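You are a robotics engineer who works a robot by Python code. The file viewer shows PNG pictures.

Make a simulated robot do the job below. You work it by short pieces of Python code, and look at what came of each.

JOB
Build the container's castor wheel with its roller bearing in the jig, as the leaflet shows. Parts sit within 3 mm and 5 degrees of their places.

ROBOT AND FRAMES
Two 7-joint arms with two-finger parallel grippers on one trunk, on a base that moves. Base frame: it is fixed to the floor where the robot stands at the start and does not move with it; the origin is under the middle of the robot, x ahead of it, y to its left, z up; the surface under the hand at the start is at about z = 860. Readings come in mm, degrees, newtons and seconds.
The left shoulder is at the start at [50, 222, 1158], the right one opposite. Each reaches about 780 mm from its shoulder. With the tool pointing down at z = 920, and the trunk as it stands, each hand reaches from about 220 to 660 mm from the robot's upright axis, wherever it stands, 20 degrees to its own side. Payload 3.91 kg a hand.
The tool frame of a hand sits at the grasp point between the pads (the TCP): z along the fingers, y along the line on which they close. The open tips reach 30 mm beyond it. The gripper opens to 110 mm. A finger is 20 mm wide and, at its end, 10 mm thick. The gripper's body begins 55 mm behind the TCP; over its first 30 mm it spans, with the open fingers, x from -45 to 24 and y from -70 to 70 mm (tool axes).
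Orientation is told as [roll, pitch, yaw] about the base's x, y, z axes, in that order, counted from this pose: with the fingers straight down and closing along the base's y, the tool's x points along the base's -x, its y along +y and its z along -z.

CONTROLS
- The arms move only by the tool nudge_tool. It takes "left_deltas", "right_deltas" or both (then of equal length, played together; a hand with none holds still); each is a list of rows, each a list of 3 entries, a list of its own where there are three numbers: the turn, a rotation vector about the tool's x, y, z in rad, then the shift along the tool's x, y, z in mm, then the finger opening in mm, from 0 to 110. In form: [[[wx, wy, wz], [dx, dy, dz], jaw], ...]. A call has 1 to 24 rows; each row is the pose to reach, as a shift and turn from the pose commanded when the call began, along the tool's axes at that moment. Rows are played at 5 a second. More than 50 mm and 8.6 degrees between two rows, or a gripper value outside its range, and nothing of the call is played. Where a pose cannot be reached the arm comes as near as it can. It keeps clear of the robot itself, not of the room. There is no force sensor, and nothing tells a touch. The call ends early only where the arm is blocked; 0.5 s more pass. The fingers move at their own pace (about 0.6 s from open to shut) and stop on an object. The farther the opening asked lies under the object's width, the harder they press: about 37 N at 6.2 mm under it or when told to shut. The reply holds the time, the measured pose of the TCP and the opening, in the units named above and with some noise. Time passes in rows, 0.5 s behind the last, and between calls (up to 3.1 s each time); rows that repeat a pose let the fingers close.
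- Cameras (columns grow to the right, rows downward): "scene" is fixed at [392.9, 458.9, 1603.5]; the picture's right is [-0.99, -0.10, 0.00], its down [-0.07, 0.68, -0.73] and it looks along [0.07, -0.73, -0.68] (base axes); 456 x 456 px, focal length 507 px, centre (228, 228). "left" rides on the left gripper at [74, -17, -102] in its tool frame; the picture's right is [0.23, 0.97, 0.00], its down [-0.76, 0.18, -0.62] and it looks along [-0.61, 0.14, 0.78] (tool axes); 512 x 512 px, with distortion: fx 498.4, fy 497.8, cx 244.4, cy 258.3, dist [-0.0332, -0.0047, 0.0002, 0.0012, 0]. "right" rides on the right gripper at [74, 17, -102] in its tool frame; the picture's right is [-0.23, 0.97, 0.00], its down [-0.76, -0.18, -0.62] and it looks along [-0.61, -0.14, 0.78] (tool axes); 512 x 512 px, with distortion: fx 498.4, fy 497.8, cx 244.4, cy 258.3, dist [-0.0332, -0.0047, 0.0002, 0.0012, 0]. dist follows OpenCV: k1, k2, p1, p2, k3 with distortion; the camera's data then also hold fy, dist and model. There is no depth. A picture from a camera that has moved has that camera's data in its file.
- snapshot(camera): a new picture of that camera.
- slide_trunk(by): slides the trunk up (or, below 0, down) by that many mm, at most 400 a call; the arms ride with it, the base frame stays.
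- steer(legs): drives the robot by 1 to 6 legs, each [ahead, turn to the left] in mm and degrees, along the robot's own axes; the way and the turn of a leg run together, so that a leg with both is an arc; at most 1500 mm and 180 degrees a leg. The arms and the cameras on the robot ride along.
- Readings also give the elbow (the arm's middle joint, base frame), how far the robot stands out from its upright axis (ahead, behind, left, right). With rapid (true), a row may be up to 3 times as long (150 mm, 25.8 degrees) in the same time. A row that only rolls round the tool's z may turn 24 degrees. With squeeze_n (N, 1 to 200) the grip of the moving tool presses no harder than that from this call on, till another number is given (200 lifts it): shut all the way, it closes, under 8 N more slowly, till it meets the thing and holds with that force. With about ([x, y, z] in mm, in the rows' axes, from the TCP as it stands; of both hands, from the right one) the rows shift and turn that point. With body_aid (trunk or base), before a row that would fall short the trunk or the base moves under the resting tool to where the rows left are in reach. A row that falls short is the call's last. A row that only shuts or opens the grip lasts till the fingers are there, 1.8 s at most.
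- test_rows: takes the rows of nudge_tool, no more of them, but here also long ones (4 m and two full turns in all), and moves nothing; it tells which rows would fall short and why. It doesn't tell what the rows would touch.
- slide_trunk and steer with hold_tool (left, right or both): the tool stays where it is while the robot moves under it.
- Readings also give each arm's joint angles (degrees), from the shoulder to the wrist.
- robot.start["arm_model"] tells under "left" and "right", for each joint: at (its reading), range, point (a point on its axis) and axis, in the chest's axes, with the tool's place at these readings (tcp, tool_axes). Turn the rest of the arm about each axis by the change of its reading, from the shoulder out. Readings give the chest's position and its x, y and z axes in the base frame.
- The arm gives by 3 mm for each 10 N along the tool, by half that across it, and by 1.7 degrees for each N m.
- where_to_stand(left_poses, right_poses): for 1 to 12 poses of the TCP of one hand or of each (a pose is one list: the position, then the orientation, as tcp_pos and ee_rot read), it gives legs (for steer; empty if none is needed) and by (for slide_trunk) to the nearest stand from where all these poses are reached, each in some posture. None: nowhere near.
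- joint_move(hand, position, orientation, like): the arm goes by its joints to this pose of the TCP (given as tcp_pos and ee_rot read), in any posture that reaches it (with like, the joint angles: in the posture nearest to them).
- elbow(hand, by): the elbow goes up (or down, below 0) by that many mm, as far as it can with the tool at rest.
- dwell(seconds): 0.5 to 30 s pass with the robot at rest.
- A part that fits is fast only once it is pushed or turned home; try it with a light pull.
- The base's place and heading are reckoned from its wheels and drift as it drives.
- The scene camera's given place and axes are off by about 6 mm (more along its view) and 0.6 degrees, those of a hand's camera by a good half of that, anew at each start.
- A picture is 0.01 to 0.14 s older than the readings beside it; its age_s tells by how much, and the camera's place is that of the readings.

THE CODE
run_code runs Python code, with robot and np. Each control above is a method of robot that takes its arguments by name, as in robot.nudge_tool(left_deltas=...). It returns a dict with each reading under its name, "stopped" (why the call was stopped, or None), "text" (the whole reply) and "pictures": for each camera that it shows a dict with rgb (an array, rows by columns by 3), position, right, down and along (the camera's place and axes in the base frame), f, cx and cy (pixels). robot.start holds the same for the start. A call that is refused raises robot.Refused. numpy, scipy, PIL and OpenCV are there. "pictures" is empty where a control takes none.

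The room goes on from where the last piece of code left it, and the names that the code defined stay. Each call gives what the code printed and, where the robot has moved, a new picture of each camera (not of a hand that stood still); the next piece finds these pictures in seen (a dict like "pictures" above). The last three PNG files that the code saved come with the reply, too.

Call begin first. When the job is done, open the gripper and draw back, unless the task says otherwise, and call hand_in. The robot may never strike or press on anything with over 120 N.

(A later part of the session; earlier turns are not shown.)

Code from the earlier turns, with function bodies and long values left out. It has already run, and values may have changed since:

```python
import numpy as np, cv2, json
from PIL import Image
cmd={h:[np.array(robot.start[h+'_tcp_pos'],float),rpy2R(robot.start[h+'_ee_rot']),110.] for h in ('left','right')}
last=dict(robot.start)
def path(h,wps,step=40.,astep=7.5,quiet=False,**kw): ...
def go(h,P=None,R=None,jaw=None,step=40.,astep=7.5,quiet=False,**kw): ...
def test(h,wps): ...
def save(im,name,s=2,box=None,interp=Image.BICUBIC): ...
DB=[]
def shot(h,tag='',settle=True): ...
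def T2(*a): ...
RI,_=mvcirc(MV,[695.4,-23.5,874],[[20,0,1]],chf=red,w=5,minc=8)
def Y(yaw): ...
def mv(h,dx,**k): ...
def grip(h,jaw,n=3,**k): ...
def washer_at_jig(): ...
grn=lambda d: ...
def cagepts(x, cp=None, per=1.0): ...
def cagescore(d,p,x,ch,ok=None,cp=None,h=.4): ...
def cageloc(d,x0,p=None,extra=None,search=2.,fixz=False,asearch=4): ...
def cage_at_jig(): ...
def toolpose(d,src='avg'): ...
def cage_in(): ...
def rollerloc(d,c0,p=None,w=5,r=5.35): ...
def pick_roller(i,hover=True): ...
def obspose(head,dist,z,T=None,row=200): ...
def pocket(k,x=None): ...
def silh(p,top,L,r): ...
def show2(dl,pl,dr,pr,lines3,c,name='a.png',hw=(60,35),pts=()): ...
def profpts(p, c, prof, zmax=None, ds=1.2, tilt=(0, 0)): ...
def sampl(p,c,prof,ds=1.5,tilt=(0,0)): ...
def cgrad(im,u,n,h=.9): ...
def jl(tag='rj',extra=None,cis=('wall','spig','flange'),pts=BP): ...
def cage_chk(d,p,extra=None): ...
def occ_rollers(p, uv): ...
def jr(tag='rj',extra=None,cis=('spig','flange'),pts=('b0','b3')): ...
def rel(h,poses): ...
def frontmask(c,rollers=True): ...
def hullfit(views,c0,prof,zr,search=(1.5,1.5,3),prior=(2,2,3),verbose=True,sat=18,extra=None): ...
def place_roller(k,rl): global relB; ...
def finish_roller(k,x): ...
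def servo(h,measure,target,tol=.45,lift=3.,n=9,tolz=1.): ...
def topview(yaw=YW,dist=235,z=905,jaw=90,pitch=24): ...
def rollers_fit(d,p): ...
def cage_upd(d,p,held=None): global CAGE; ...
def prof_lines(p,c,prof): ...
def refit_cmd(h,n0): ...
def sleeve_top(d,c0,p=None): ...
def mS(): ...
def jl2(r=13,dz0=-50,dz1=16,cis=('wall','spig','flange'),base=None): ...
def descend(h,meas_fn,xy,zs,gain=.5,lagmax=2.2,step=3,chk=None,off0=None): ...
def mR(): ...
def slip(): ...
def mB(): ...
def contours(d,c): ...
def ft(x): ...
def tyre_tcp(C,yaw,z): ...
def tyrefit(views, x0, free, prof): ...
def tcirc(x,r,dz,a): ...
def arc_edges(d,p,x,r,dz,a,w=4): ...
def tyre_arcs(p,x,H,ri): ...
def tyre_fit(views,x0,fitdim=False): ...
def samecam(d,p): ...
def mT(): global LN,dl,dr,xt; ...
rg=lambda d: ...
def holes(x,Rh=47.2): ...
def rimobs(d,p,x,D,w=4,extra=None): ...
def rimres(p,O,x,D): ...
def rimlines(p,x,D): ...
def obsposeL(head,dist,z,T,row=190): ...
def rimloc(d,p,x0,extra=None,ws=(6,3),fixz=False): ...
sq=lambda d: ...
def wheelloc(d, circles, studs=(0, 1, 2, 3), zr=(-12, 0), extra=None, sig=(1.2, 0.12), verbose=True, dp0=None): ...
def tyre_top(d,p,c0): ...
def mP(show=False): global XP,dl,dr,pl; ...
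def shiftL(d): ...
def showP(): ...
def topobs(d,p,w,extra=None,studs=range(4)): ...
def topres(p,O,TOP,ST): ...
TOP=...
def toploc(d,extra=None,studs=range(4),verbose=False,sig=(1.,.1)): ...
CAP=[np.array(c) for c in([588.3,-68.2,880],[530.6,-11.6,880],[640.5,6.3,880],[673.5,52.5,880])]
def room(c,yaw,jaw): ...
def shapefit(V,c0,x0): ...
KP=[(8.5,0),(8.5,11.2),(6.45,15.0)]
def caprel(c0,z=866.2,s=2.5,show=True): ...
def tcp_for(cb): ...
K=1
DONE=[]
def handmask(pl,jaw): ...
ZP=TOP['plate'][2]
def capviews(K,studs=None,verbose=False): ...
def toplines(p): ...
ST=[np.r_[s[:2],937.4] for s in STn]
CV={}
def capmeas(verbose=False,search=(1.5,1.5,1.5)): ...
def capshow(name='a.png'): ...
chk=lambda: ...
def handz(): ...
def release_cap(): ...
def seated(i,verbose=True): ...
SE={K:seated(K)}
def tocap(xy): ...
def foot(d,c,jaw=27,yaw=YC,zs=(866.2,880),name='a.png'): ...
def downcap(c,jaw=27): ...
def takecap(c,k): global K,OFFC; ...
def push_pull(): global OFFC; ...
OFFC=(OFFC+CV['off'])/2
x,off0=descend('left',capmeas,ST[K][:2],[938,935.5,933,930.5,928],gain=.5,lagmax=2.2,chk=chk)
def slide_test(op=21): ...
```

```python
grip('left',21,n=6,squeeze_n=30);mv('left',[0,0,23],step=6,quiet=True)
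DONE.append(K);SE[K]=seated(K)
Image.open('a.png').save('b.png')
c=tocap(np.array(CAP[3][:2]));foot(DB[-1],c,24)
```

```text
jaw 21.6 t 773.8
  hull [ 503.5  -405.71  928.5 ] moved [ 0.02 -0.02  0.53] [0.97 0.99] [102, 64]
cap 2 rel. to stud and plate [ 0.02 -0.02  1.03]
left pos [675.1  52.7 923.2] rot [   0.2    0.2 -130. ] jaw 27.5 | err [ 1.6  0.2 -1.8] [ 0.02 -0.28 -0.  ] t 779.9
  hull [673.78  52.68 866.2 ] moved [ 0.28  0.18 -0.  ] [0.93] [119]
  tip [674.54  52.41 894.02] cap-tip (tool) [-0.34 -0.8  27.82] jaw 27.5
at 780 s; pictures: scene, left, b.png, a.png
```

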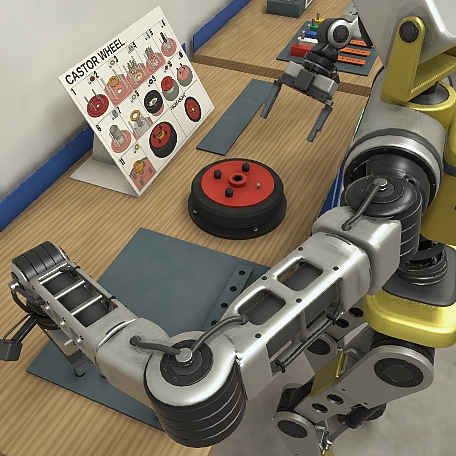

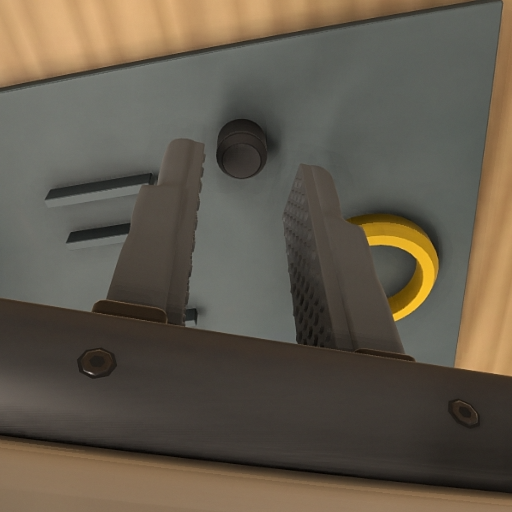

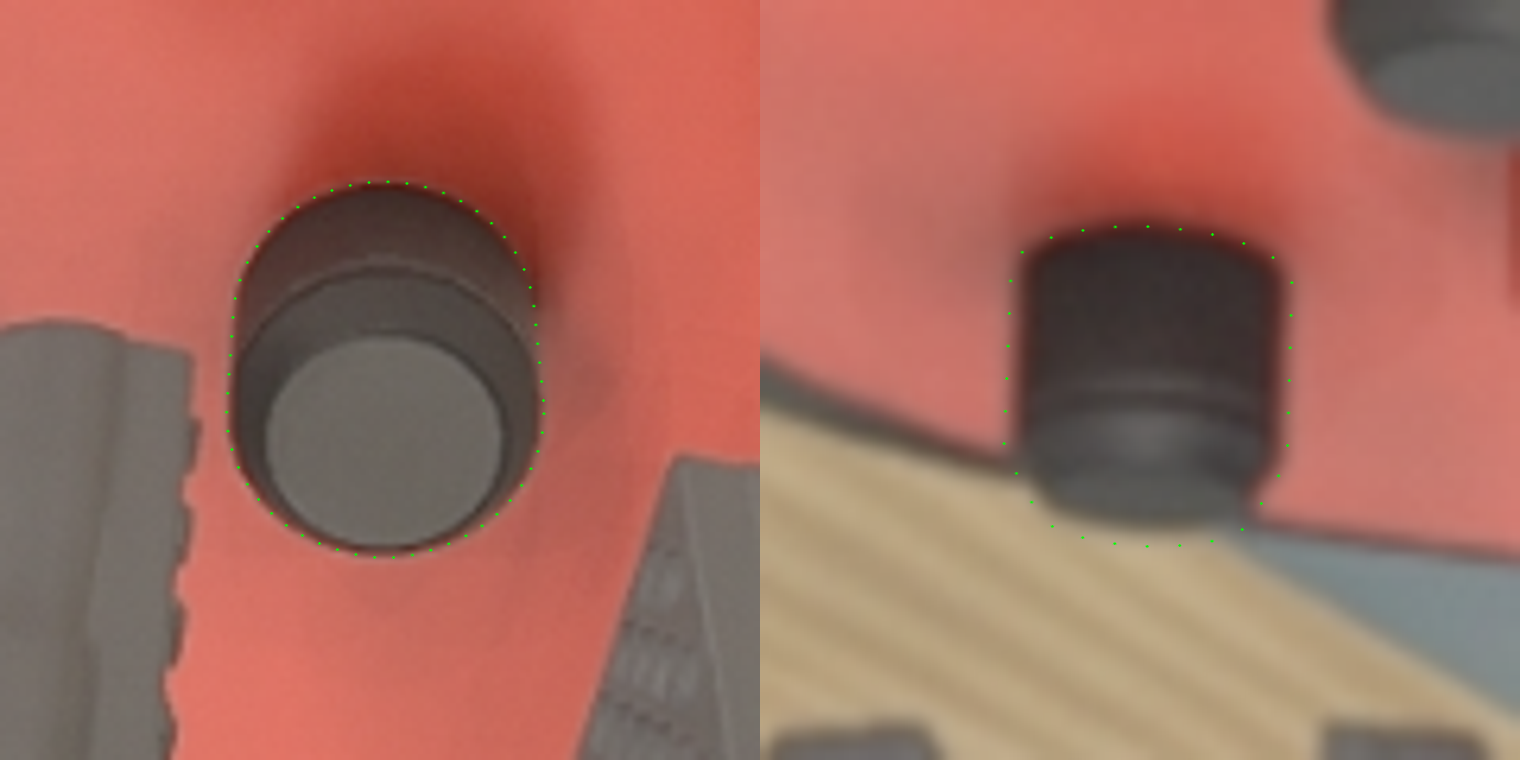

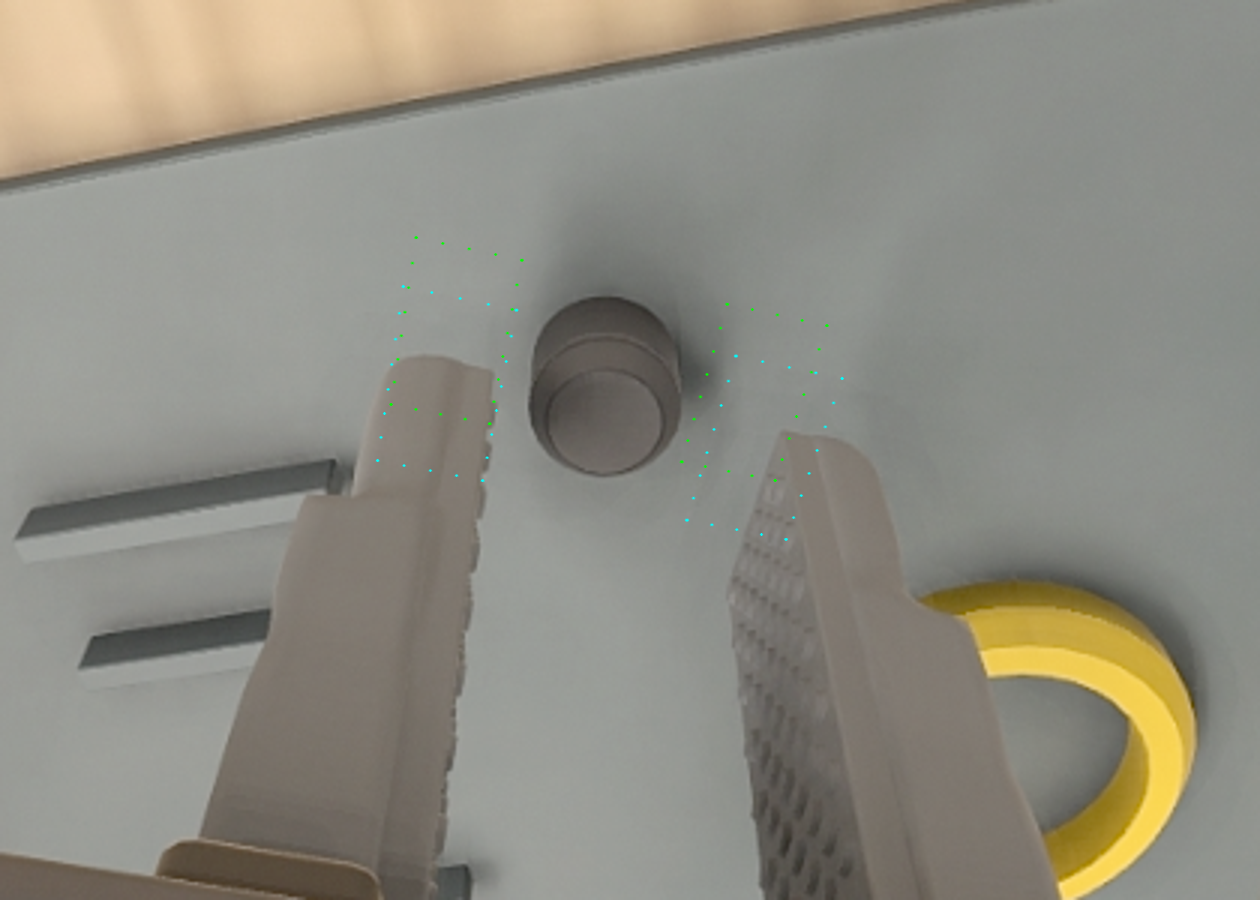

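```python
c,t,d,p=downcap(c,24)
```

```text
hull [673.6   52.26 866.2 ] moved [-0.18 -0.41 -0.  ] [0.86] [108]
  tip [675.44  52.97 881.59] cap-tip (tool) [-1.76 -0.97 15.38] jaw 24.5
  hull [673.34  52.09 866.2 ] moved [-0.26 -0.17 -0.  ] [0.81] [132]
  tip [673.41  52.24 868.75] cap-tip (tool) [-0.16  0.03  2.55] jaw 24.5
at 783 s; pictures: scene, left, a.png
```

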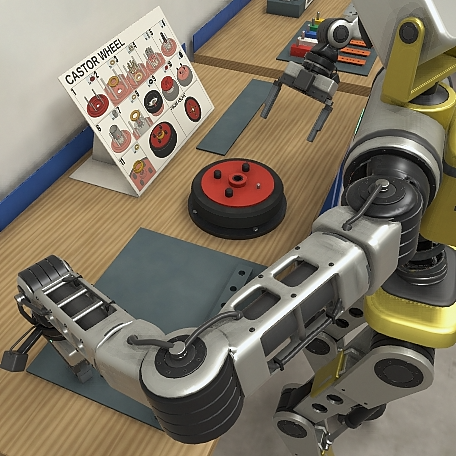

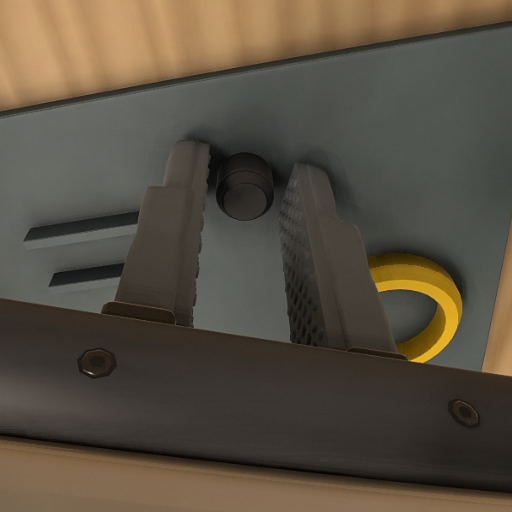

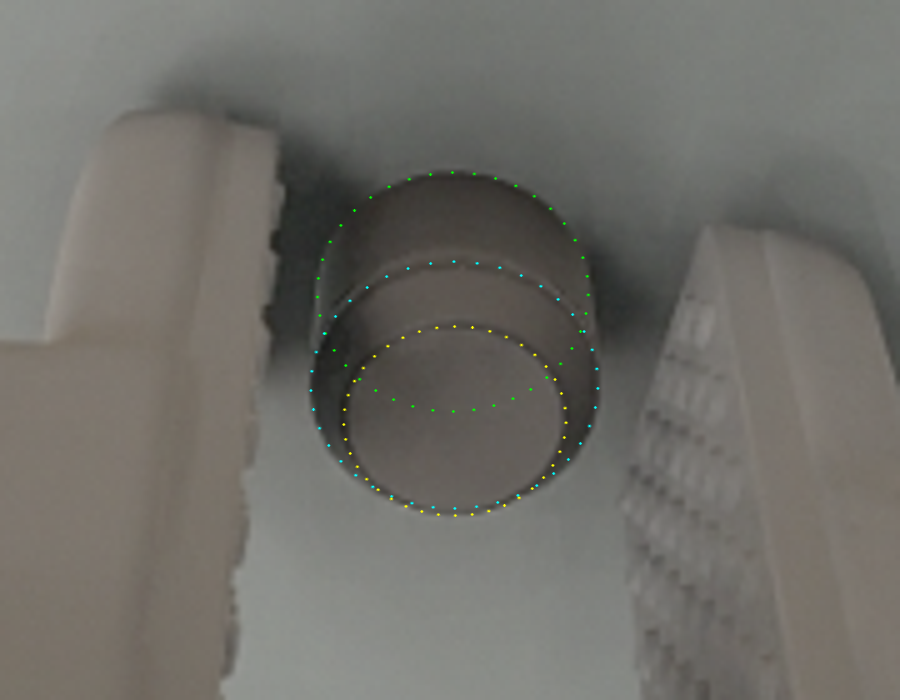

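```python
mv('left',[0,0,1.0],quiet=True)
takecap(c,0)
```

```text
jaw 15.9 t 785.5
  hull [673.79  52.46 866.2 ] moved [ 0.45  0.37 -0.  ] [0.92] [47]
  tip [673.25  52.47 869.64] cap-tip (tool) [0.34 0.41 3.44] jaw 15.9
  hull [672.71  51.52 896.7 ] moved [-0.01 -0.05  0.  ] [1.] [48]
[0.34 0.41 3.44] [0.29 0.44 3.44] 15.9
left pos [ 414.7 -378.7  982.8] rot [   0.2    0.2 -130. ] jaw 15.9 | err [ 1.35 -1.21 -0.04] [ 0.02 -0.28 -0.  ] t 792.1
  top dp [-0.07 -0.69  0.26 -0.03  0.03 -0.  ] {'plate': 29, 'bore': 40} 0.32
  top dp [ 1.09  2.11  0.29  0.03 -0.07 -0.09] {'plate': 94, 'bore': 40, 0: 18} 0.63
  hull [ 414.37 -377.6   950.59] moved [-0.35  1.39  1.17] [0.96 0.89] [48, 74]
[ 1.13 -0.72  2.27] [ 0.5  -0.05 13.19]
at 793 s; pictures: scene, left, a.png
```

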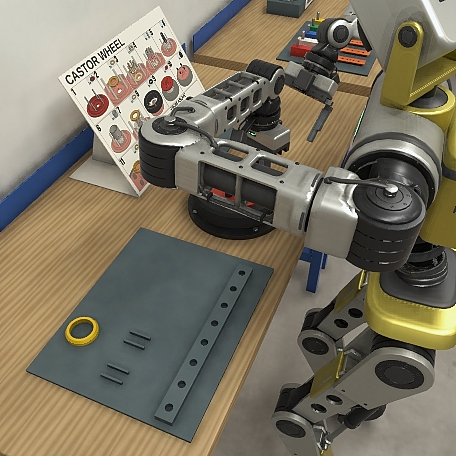

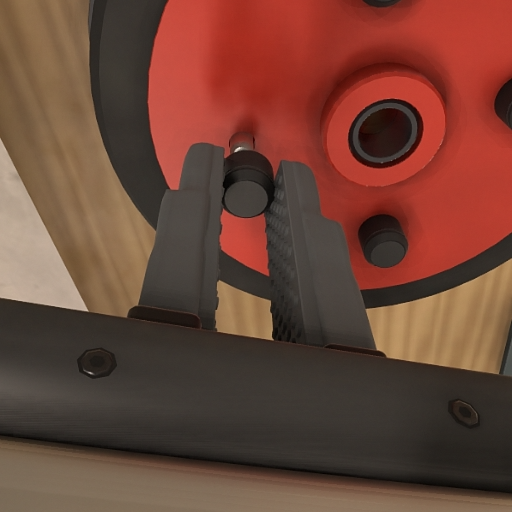

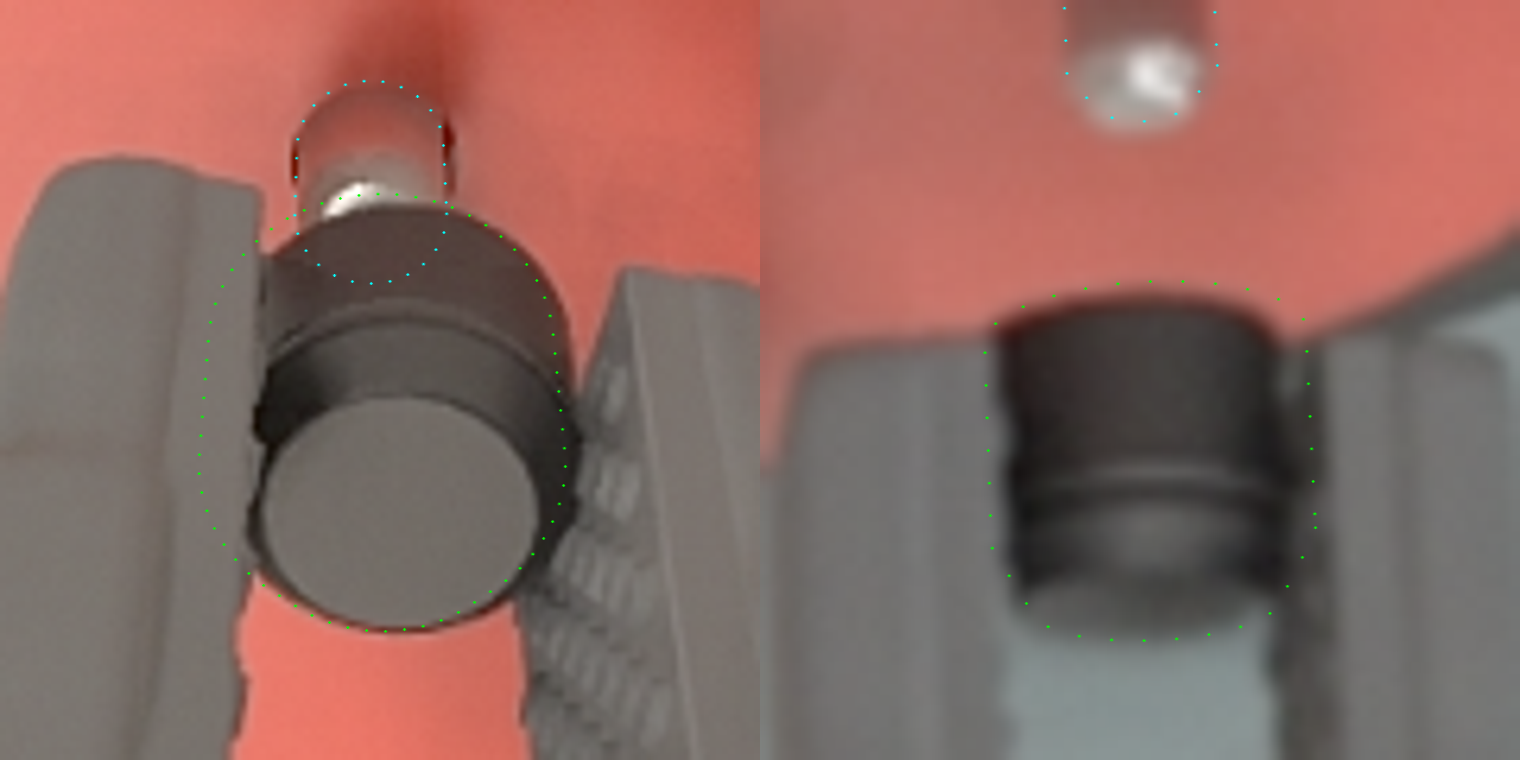

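```python
OFFC=np.array([1.0,.4,2.15])
x=servo('left',handz,np.r_[ST[K][:2],ST[K][2]+3],tol=.4,tolz=1.,n=7);capshow()
```

```text
err [ -1.35   0.83 -10.36]
   err [-0.37 -0.36 -0.17]
   err [-0.27 -0.28  0.02]
at 796 s; pictures: scene, left, a.png
```

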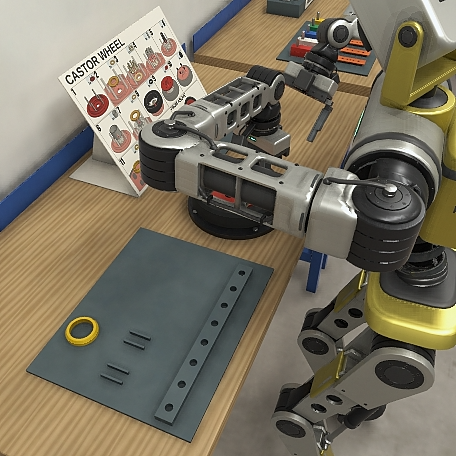

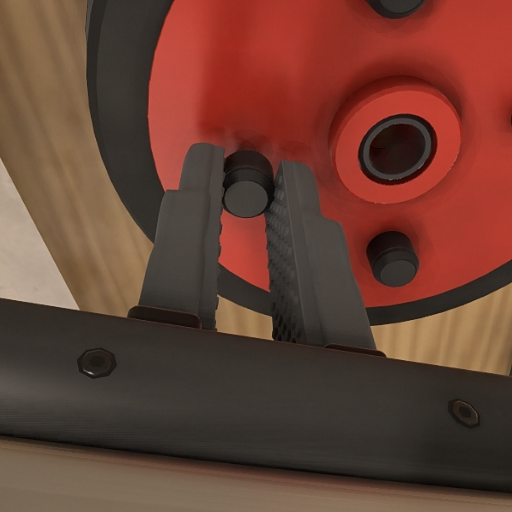

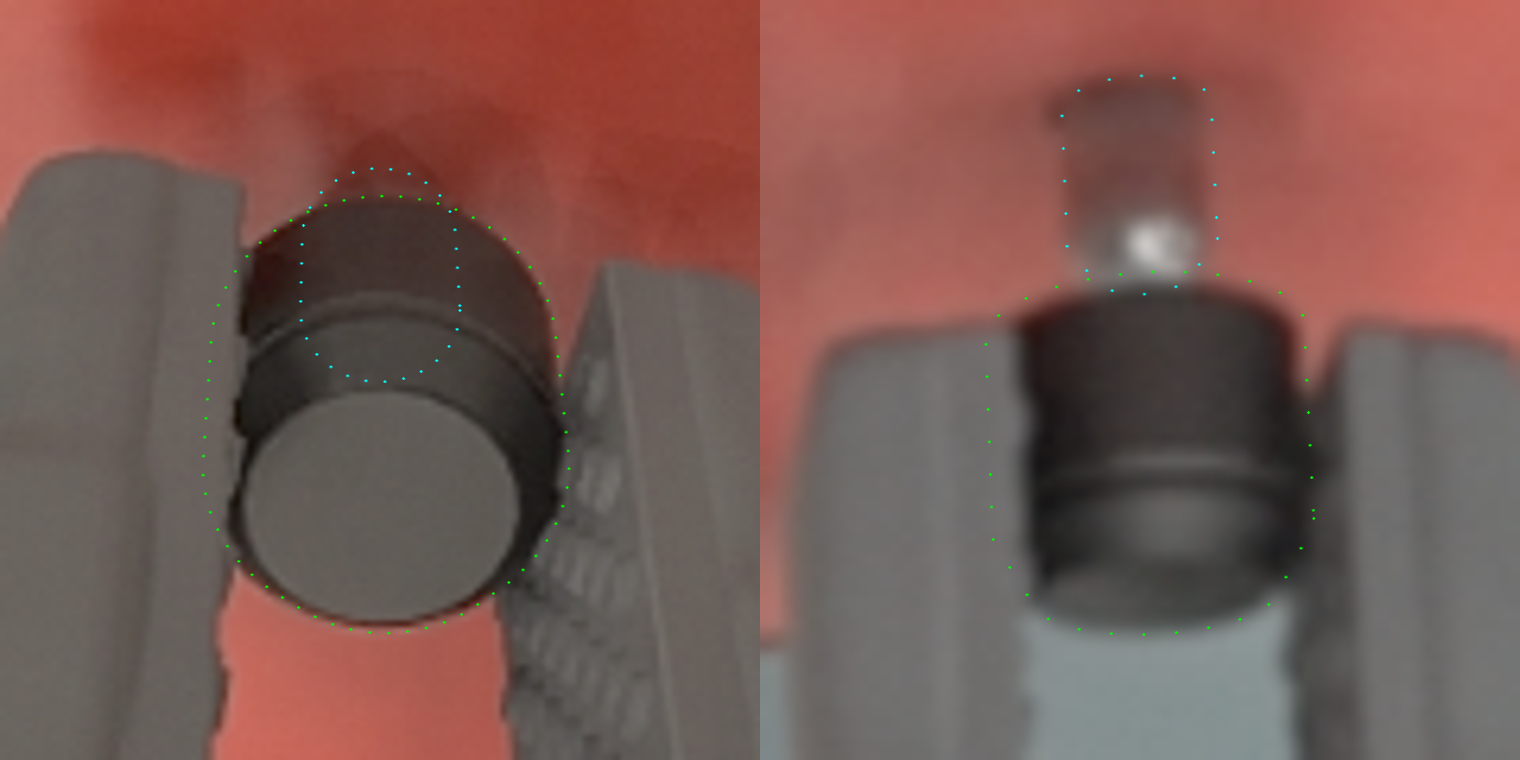

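```python
CV['off']=OFFC.copy()
x,off0=descend('left',handz,ST[K][:2],[938,935.5,933,930.5,928],gain=.5,lagmax=2.2,chk=chk);capshow()
```

```text
z 938 at 937.4 lag -0.6 xy [0.25 0.26] (array([1.  , 0.4 , 2.15]), 15.9, array([   0.1,    0.1, -130. ]))
  z 935.5 at 935.39 lag -0.11 xy [0.2  0.25] (array([1.  , 0.4 , 2.15]), 15.9, array([   0.08,    0.1 , -130.  ]))
  z 933 at 933.1 lag 0.1 xy [-0.34 -0.18] (array([1.  , 0.4 , 2.15]), 15.9, array([   0.12,    0.07, -130.01]))
  z 930.5 at 930.49 lag -0.01 xy [-0.27 -0.23] (array([1.  , 0.4 , 2.15]), 15.9, array([   0.09,    0.09, -130.05]))
  z 928 at 928.05 lag 0.05 xy [-0.22 -0.14] (array([1.  , 0.4 , 2.15]), 15.9, array([   0.12,    0.08, -130.03]))
at 802 s; pictures: scene, left, a.png
```

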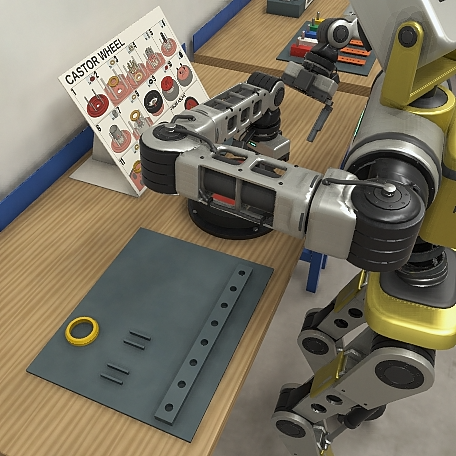

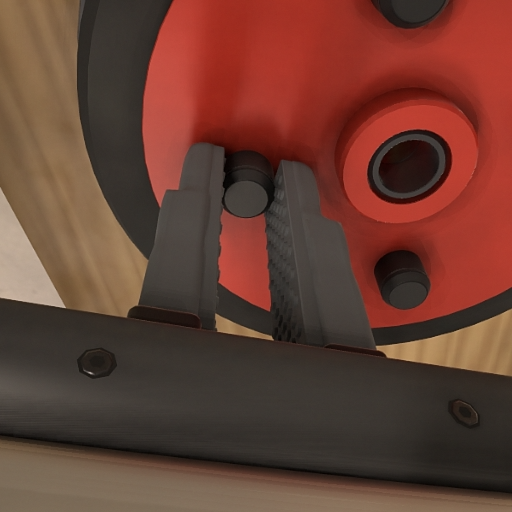

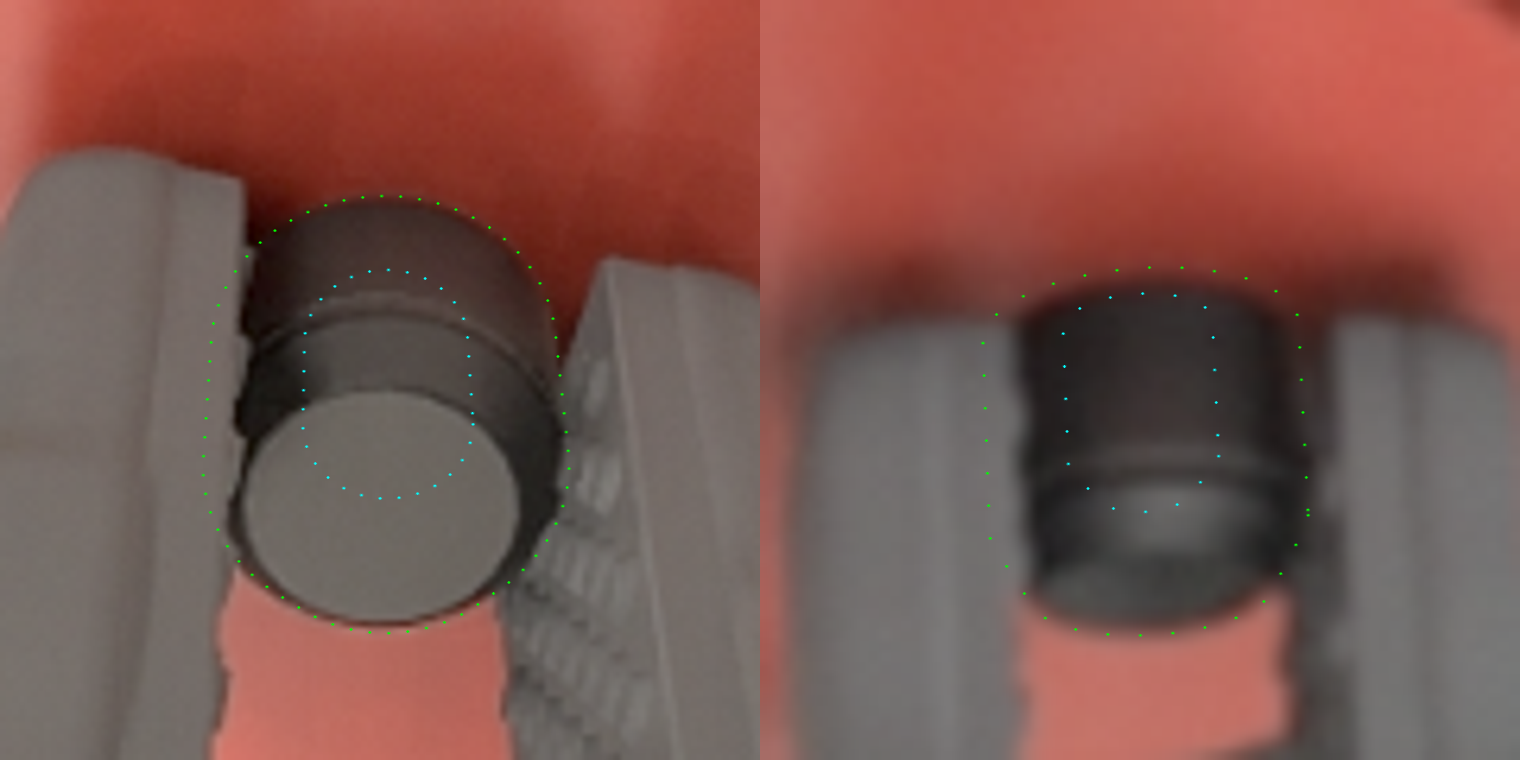

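```python
push_pull();slide_test()
```

```text
925 [ 413.77 -377.56  927.57] lag 2.57 [ 413.7 -377.7  958.6] 15.9
922 [ 413.82 -377.68  927.61] lag 5.61 [ 413.7 -377.9  958.6] 15.9
920 [ 413.83 -377.75  927.54] lag 7.54 [ 412.4 -377.9  958.8] 15.9
924 [ 413.86 -378.02  927.77] lag 3.77 [ 412.6 -378.2  959.1] 15.9
927.7 [ 413.87 -378.13  927.87] lag 0.17 [ 412.6 -378.2  959.1] 15.9
929.5 [ 413.88 -378.11  927.88] lag -1.62 [ 412.7 -378.2  959.2] 15.9
931 [ 413.91 -378.11  927.9 ] lag -3.1 [ 412.6 -378.2  959.2] 15.9
jaw 20.3 t 811.7
jaw 16.5 t 813.9
hand rose [0.18 0.13 4.03] jaw 16.6
at 816 s; pictures: scene, left, a.png, b.png
```

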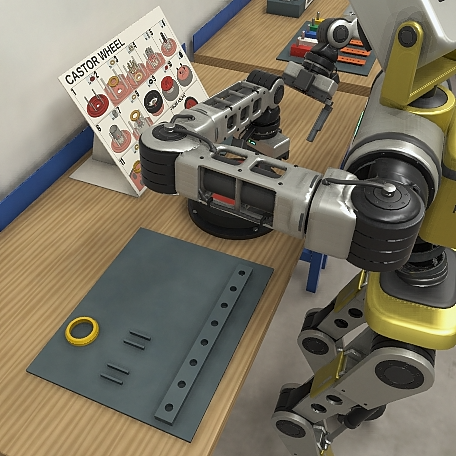

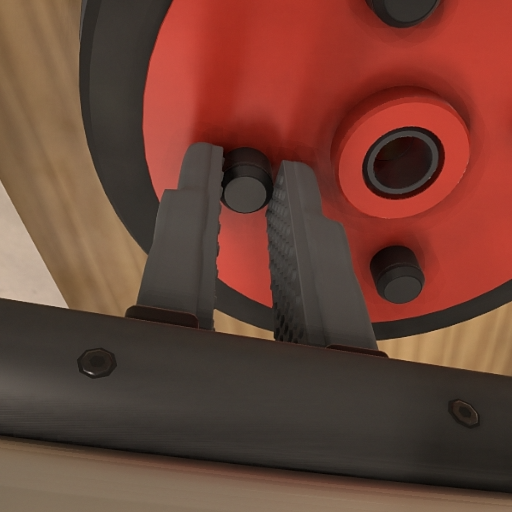

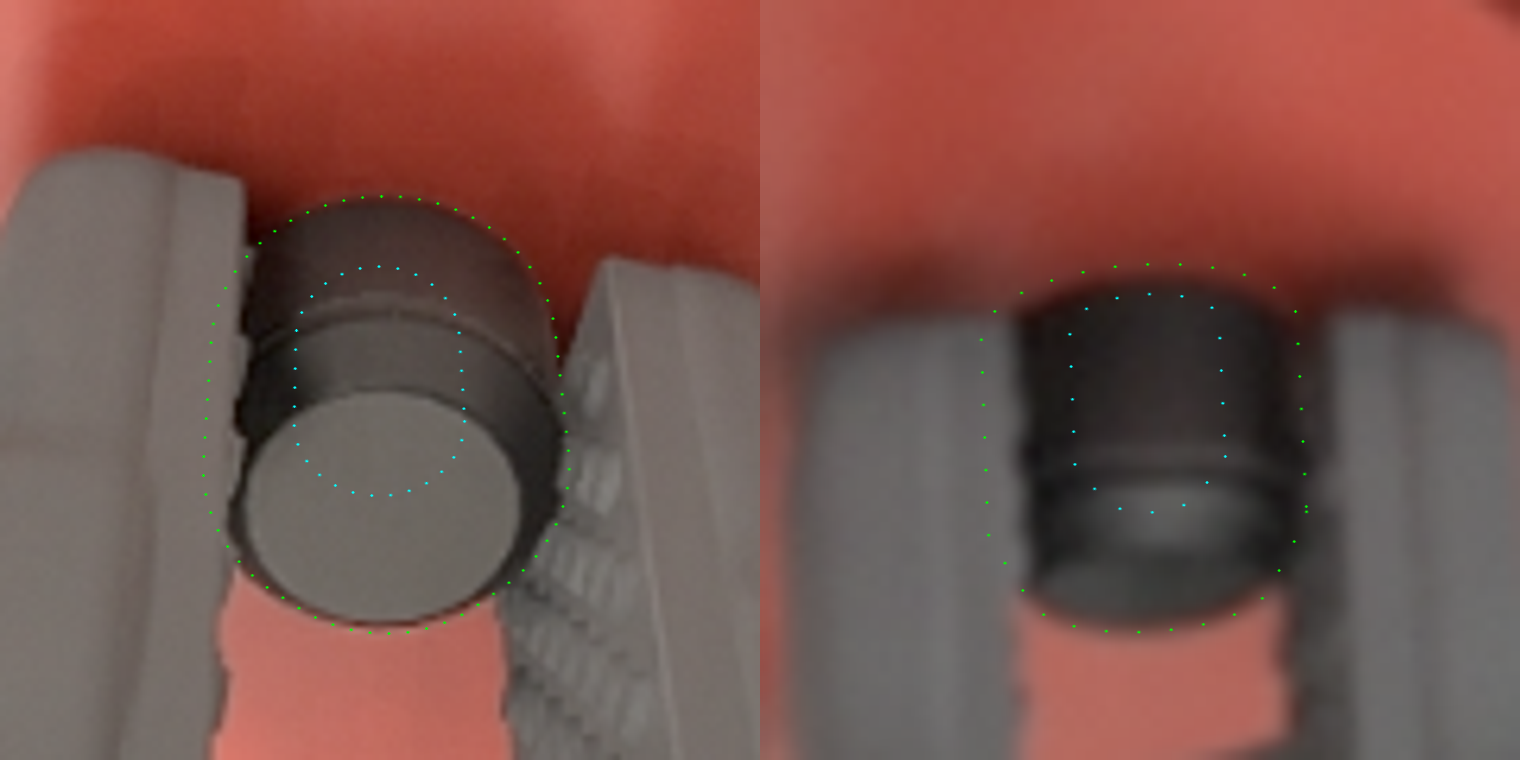

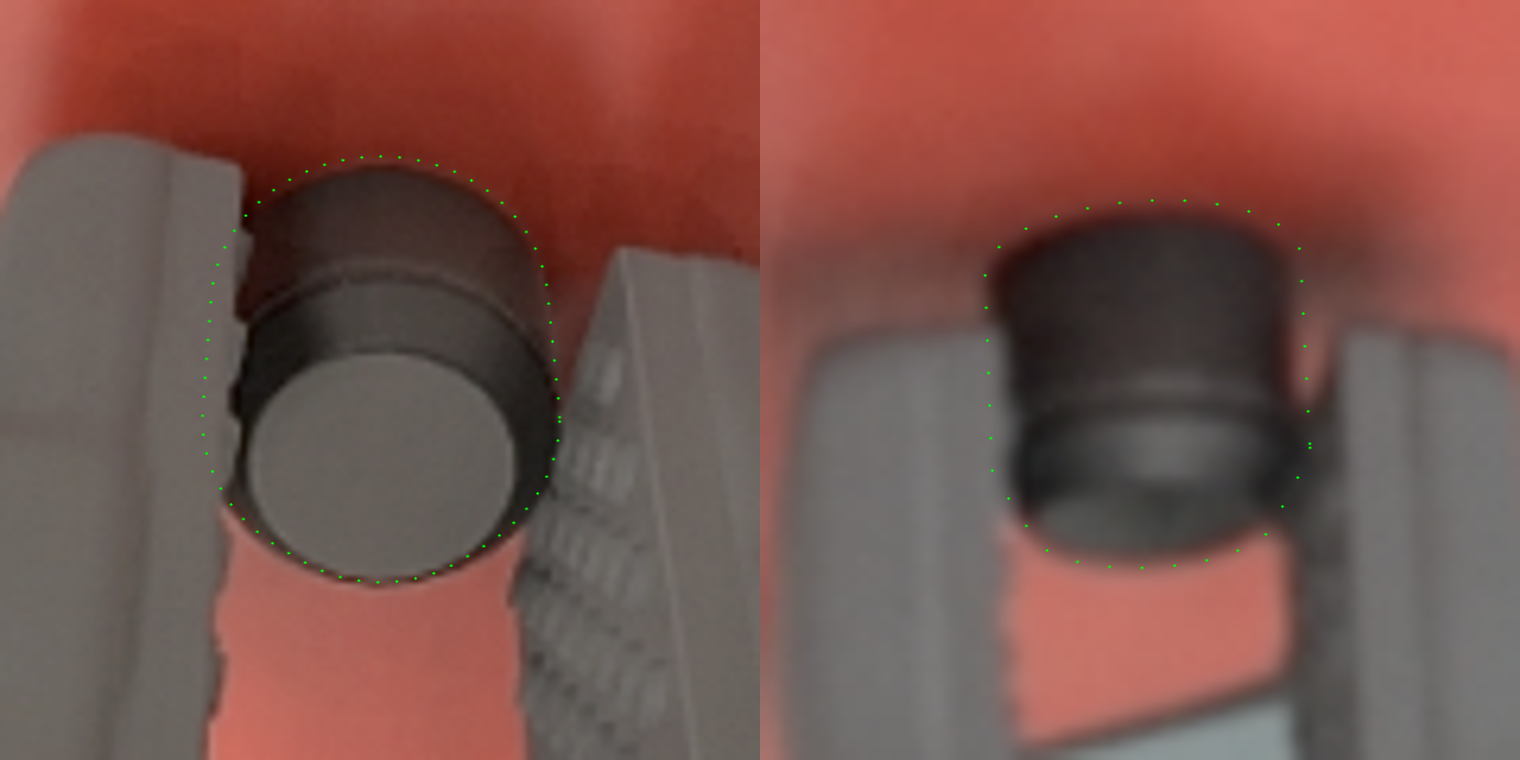

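```python
grip('left',21,n=6,squeeze_n=30);mv('left',[0,0,24],step=6,quiet=True)
DONE.append(K);SE[K]=seated(K)
Image.open('a.png').save('b.png')
K=1;OFFC=np.array([.5,.35,2.2])
path('left',[(np.r_[cmd['left'][0][:2],995],None,25,10),(np.r_[tcp_for(ST[1])[:2],995],None,25,20),(tcp_for(np.r_[ST[1][:2],946]),None,25,6)])
x=servo('left',handz,np.r_[SE[1][:2],946],tol=.6,tolz=1.,n=4)
x,off0=descend('left',handz,SE[1][:2],[940,934,929],gain=.5,lagmax=2.2);capshow()
```

```text
jaw 21.8 t 817.6
  hull [ 413.84 -377.82  928.19] moved [-0.03 -0.27  0.21] [0.97 1.  ] [117, 73]
cap 0 rel. to stud and plate [-0.03 -0.27  0.71]
left pos [ 473.  -347.3  977. ] rot [   0.     0.3 -130. ] jaw 25.4 | err [ 0.7 -0.4 -1.2] [ 0.23 -0.19  0.  ] t 821.3
   err [-0.95  0.26 -0.45]
   err [-0.78 -0.69 -0.06]
   err [ 0.26  0.5  -0.  ]
  z 940 at 940.27 lag 0.27 xy [-0.31 -0.28] 
  z 934 at 933.4 lag -0.6 xy [ 0.81 -0.25] 
  z 929 at 928.63 lag -0.37 xy [ 0.21 -0.29]
at 829 s; pictures: scene, left, b.png, a.png
```

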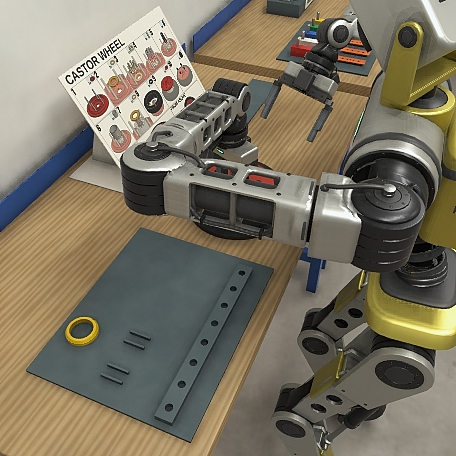

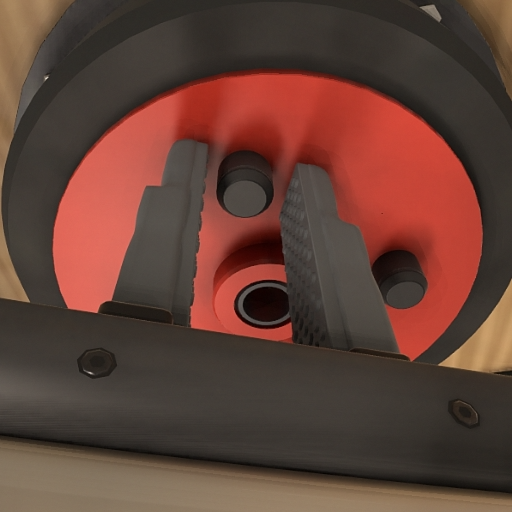

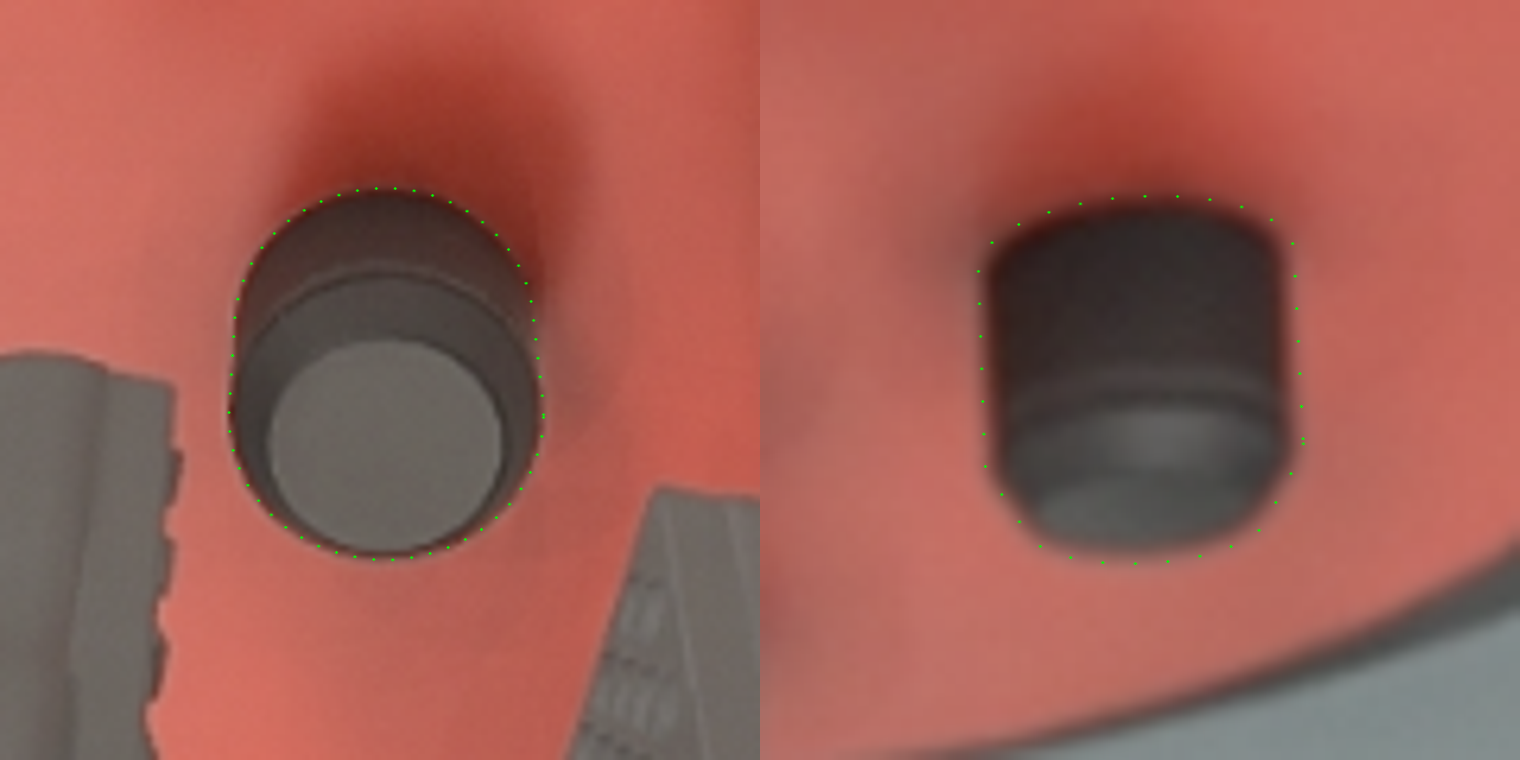

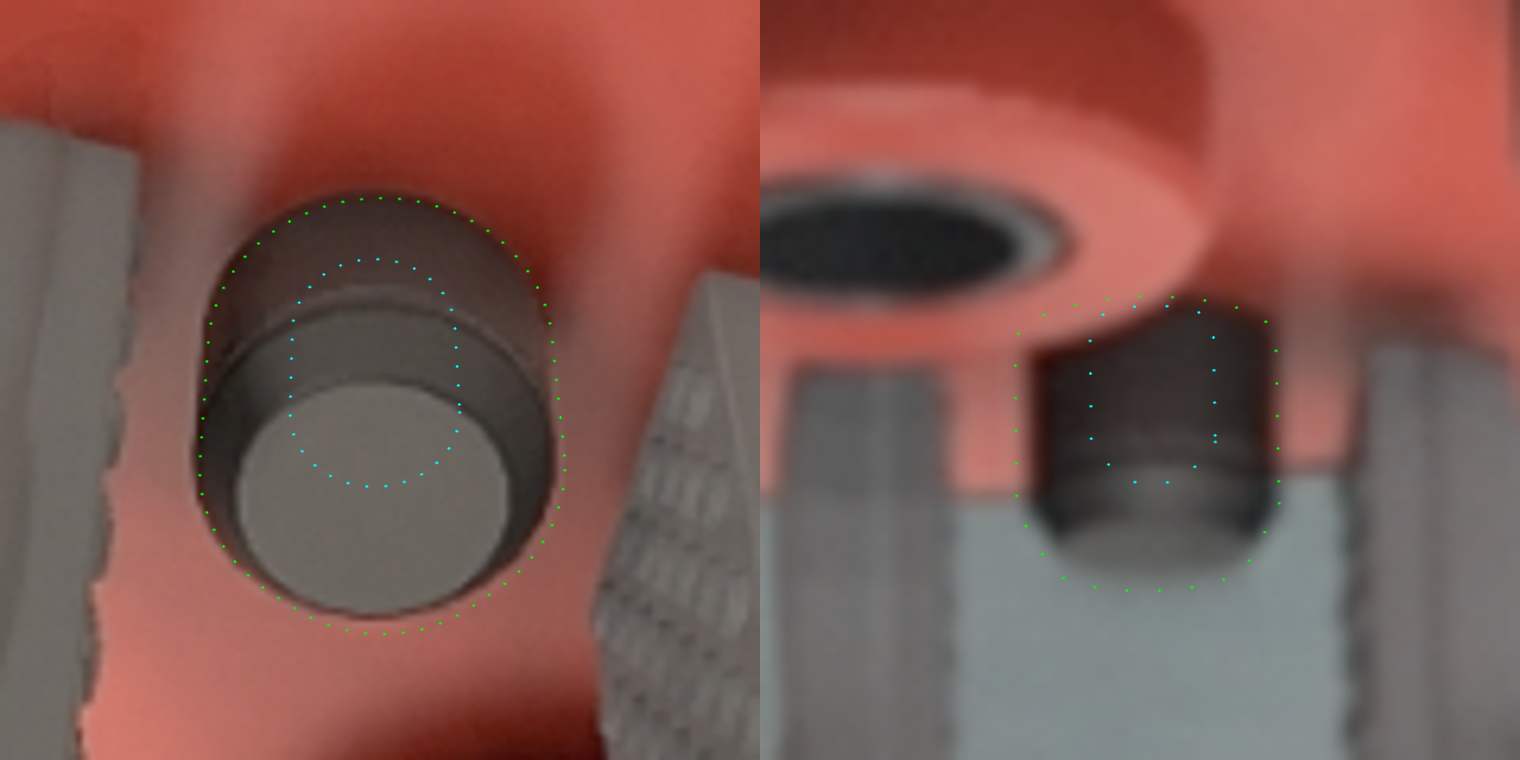

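```python
grip('left',0,n=10,squeeze_n=4)
a=handz();mv('left',[0,0,5.5],step=1.5,quiet=True);b=handz();print('hand rose',(b-a).round(2),'jaw',CV['dl']['jaw'])
c=SE[1]
show2(CV['dl'],CV['pl'],CV['dr'],CV['pr'],[lambda p:sampl(p,c,KP,3)[0]],c+[0,0,7],hw=(60,35),name='b.png')
```

```text
jaw 16.5 t 831.8
hand rose [-0.39 -0.45  4.23] jaw 16.7
at 834 s; pictures: scene, left, b.png
```

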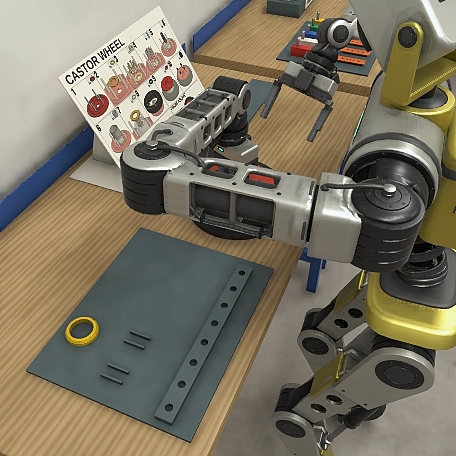

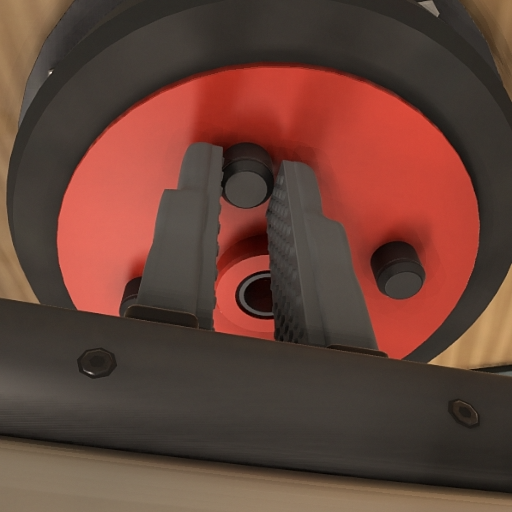

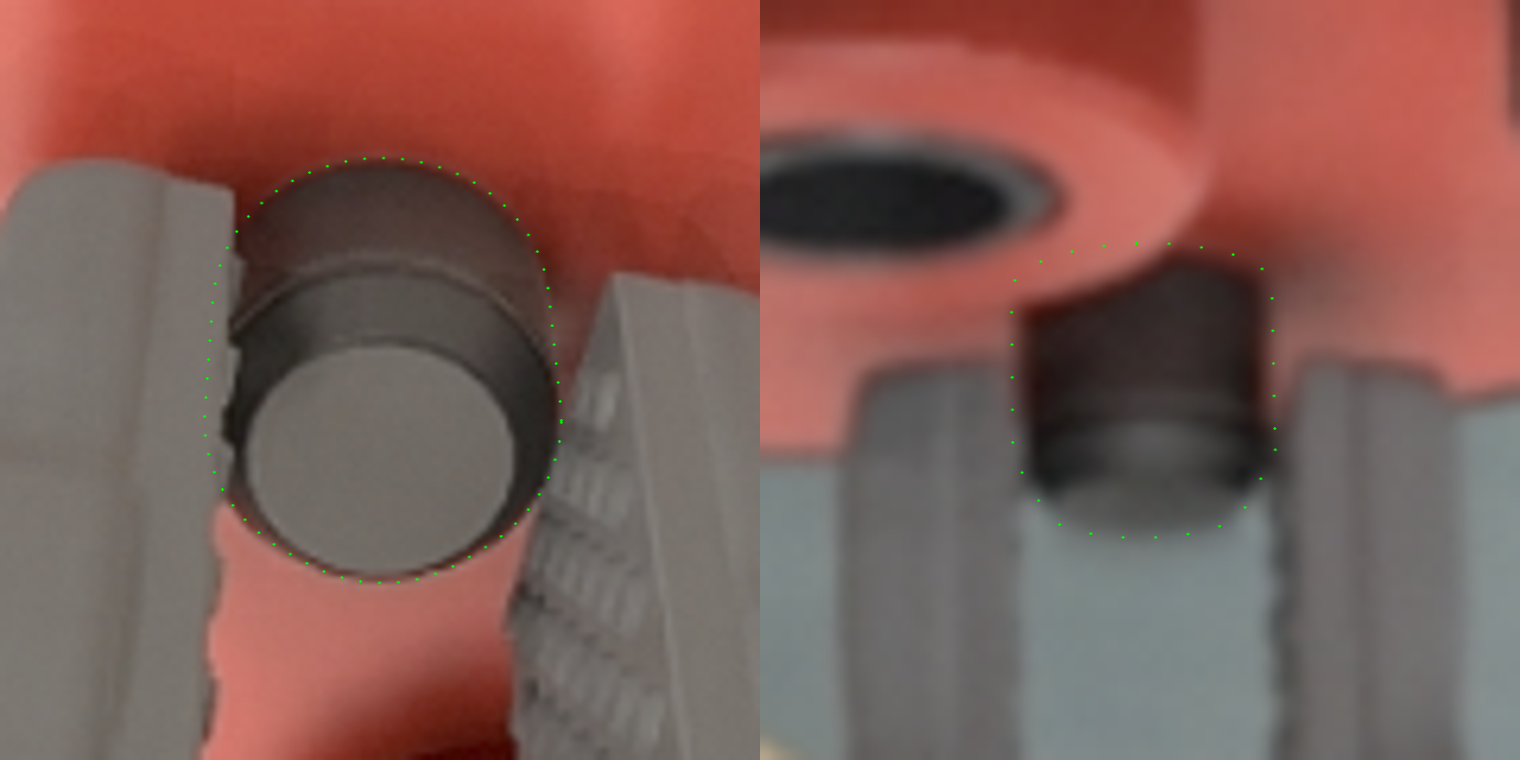

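```python
grip('left',24,n=6,squeeze_n=40);mv('left',[0,0,25],step=6,quiet=True)
go('left',np.r_[cmd['left'][0][:2],1010],step=15,quiet=True)
YR=-152.4;AX=TOP['bore'][:2].copy();print(RI)
r=test('left',[(np.r_[AX,1010],Y(YR)),(np.r_[AX,950],Y(YR)),(np.r_[AX,1010],Y(YR)),(np.r_[RI[:2],1010],Y(YR)),(np.r_[RI[:2],896],Y(YR))])
if 'every' in r['text']:
    go('left',np.r_[AX,1005],Y(YR),72,step=15);print(last['left_joint angles'])
    dh=shot('left','hub');dhr=shot('right','hub',settle=False)
    save(np.hstack([dh['rgb'],dhr['rgb']]),'a.png',1.5)
```

```text
jaw 23.5 t 835.4
[694.66 -23.82 877.73]
every row is in reach
left pos [ 458.9 -393.2 1005.3] rot [   0.    -0.1 -152.5] jaw 71.6 | err [ 0.25 -1.01  0.3 ] [-0.05  0.09 -0.1 ] t 838.9
[93.1, -2.3, -90.2, 91.5, 93.0, -89.6, -43.7]
at 839 s; pictures: scene, left, a.png
```

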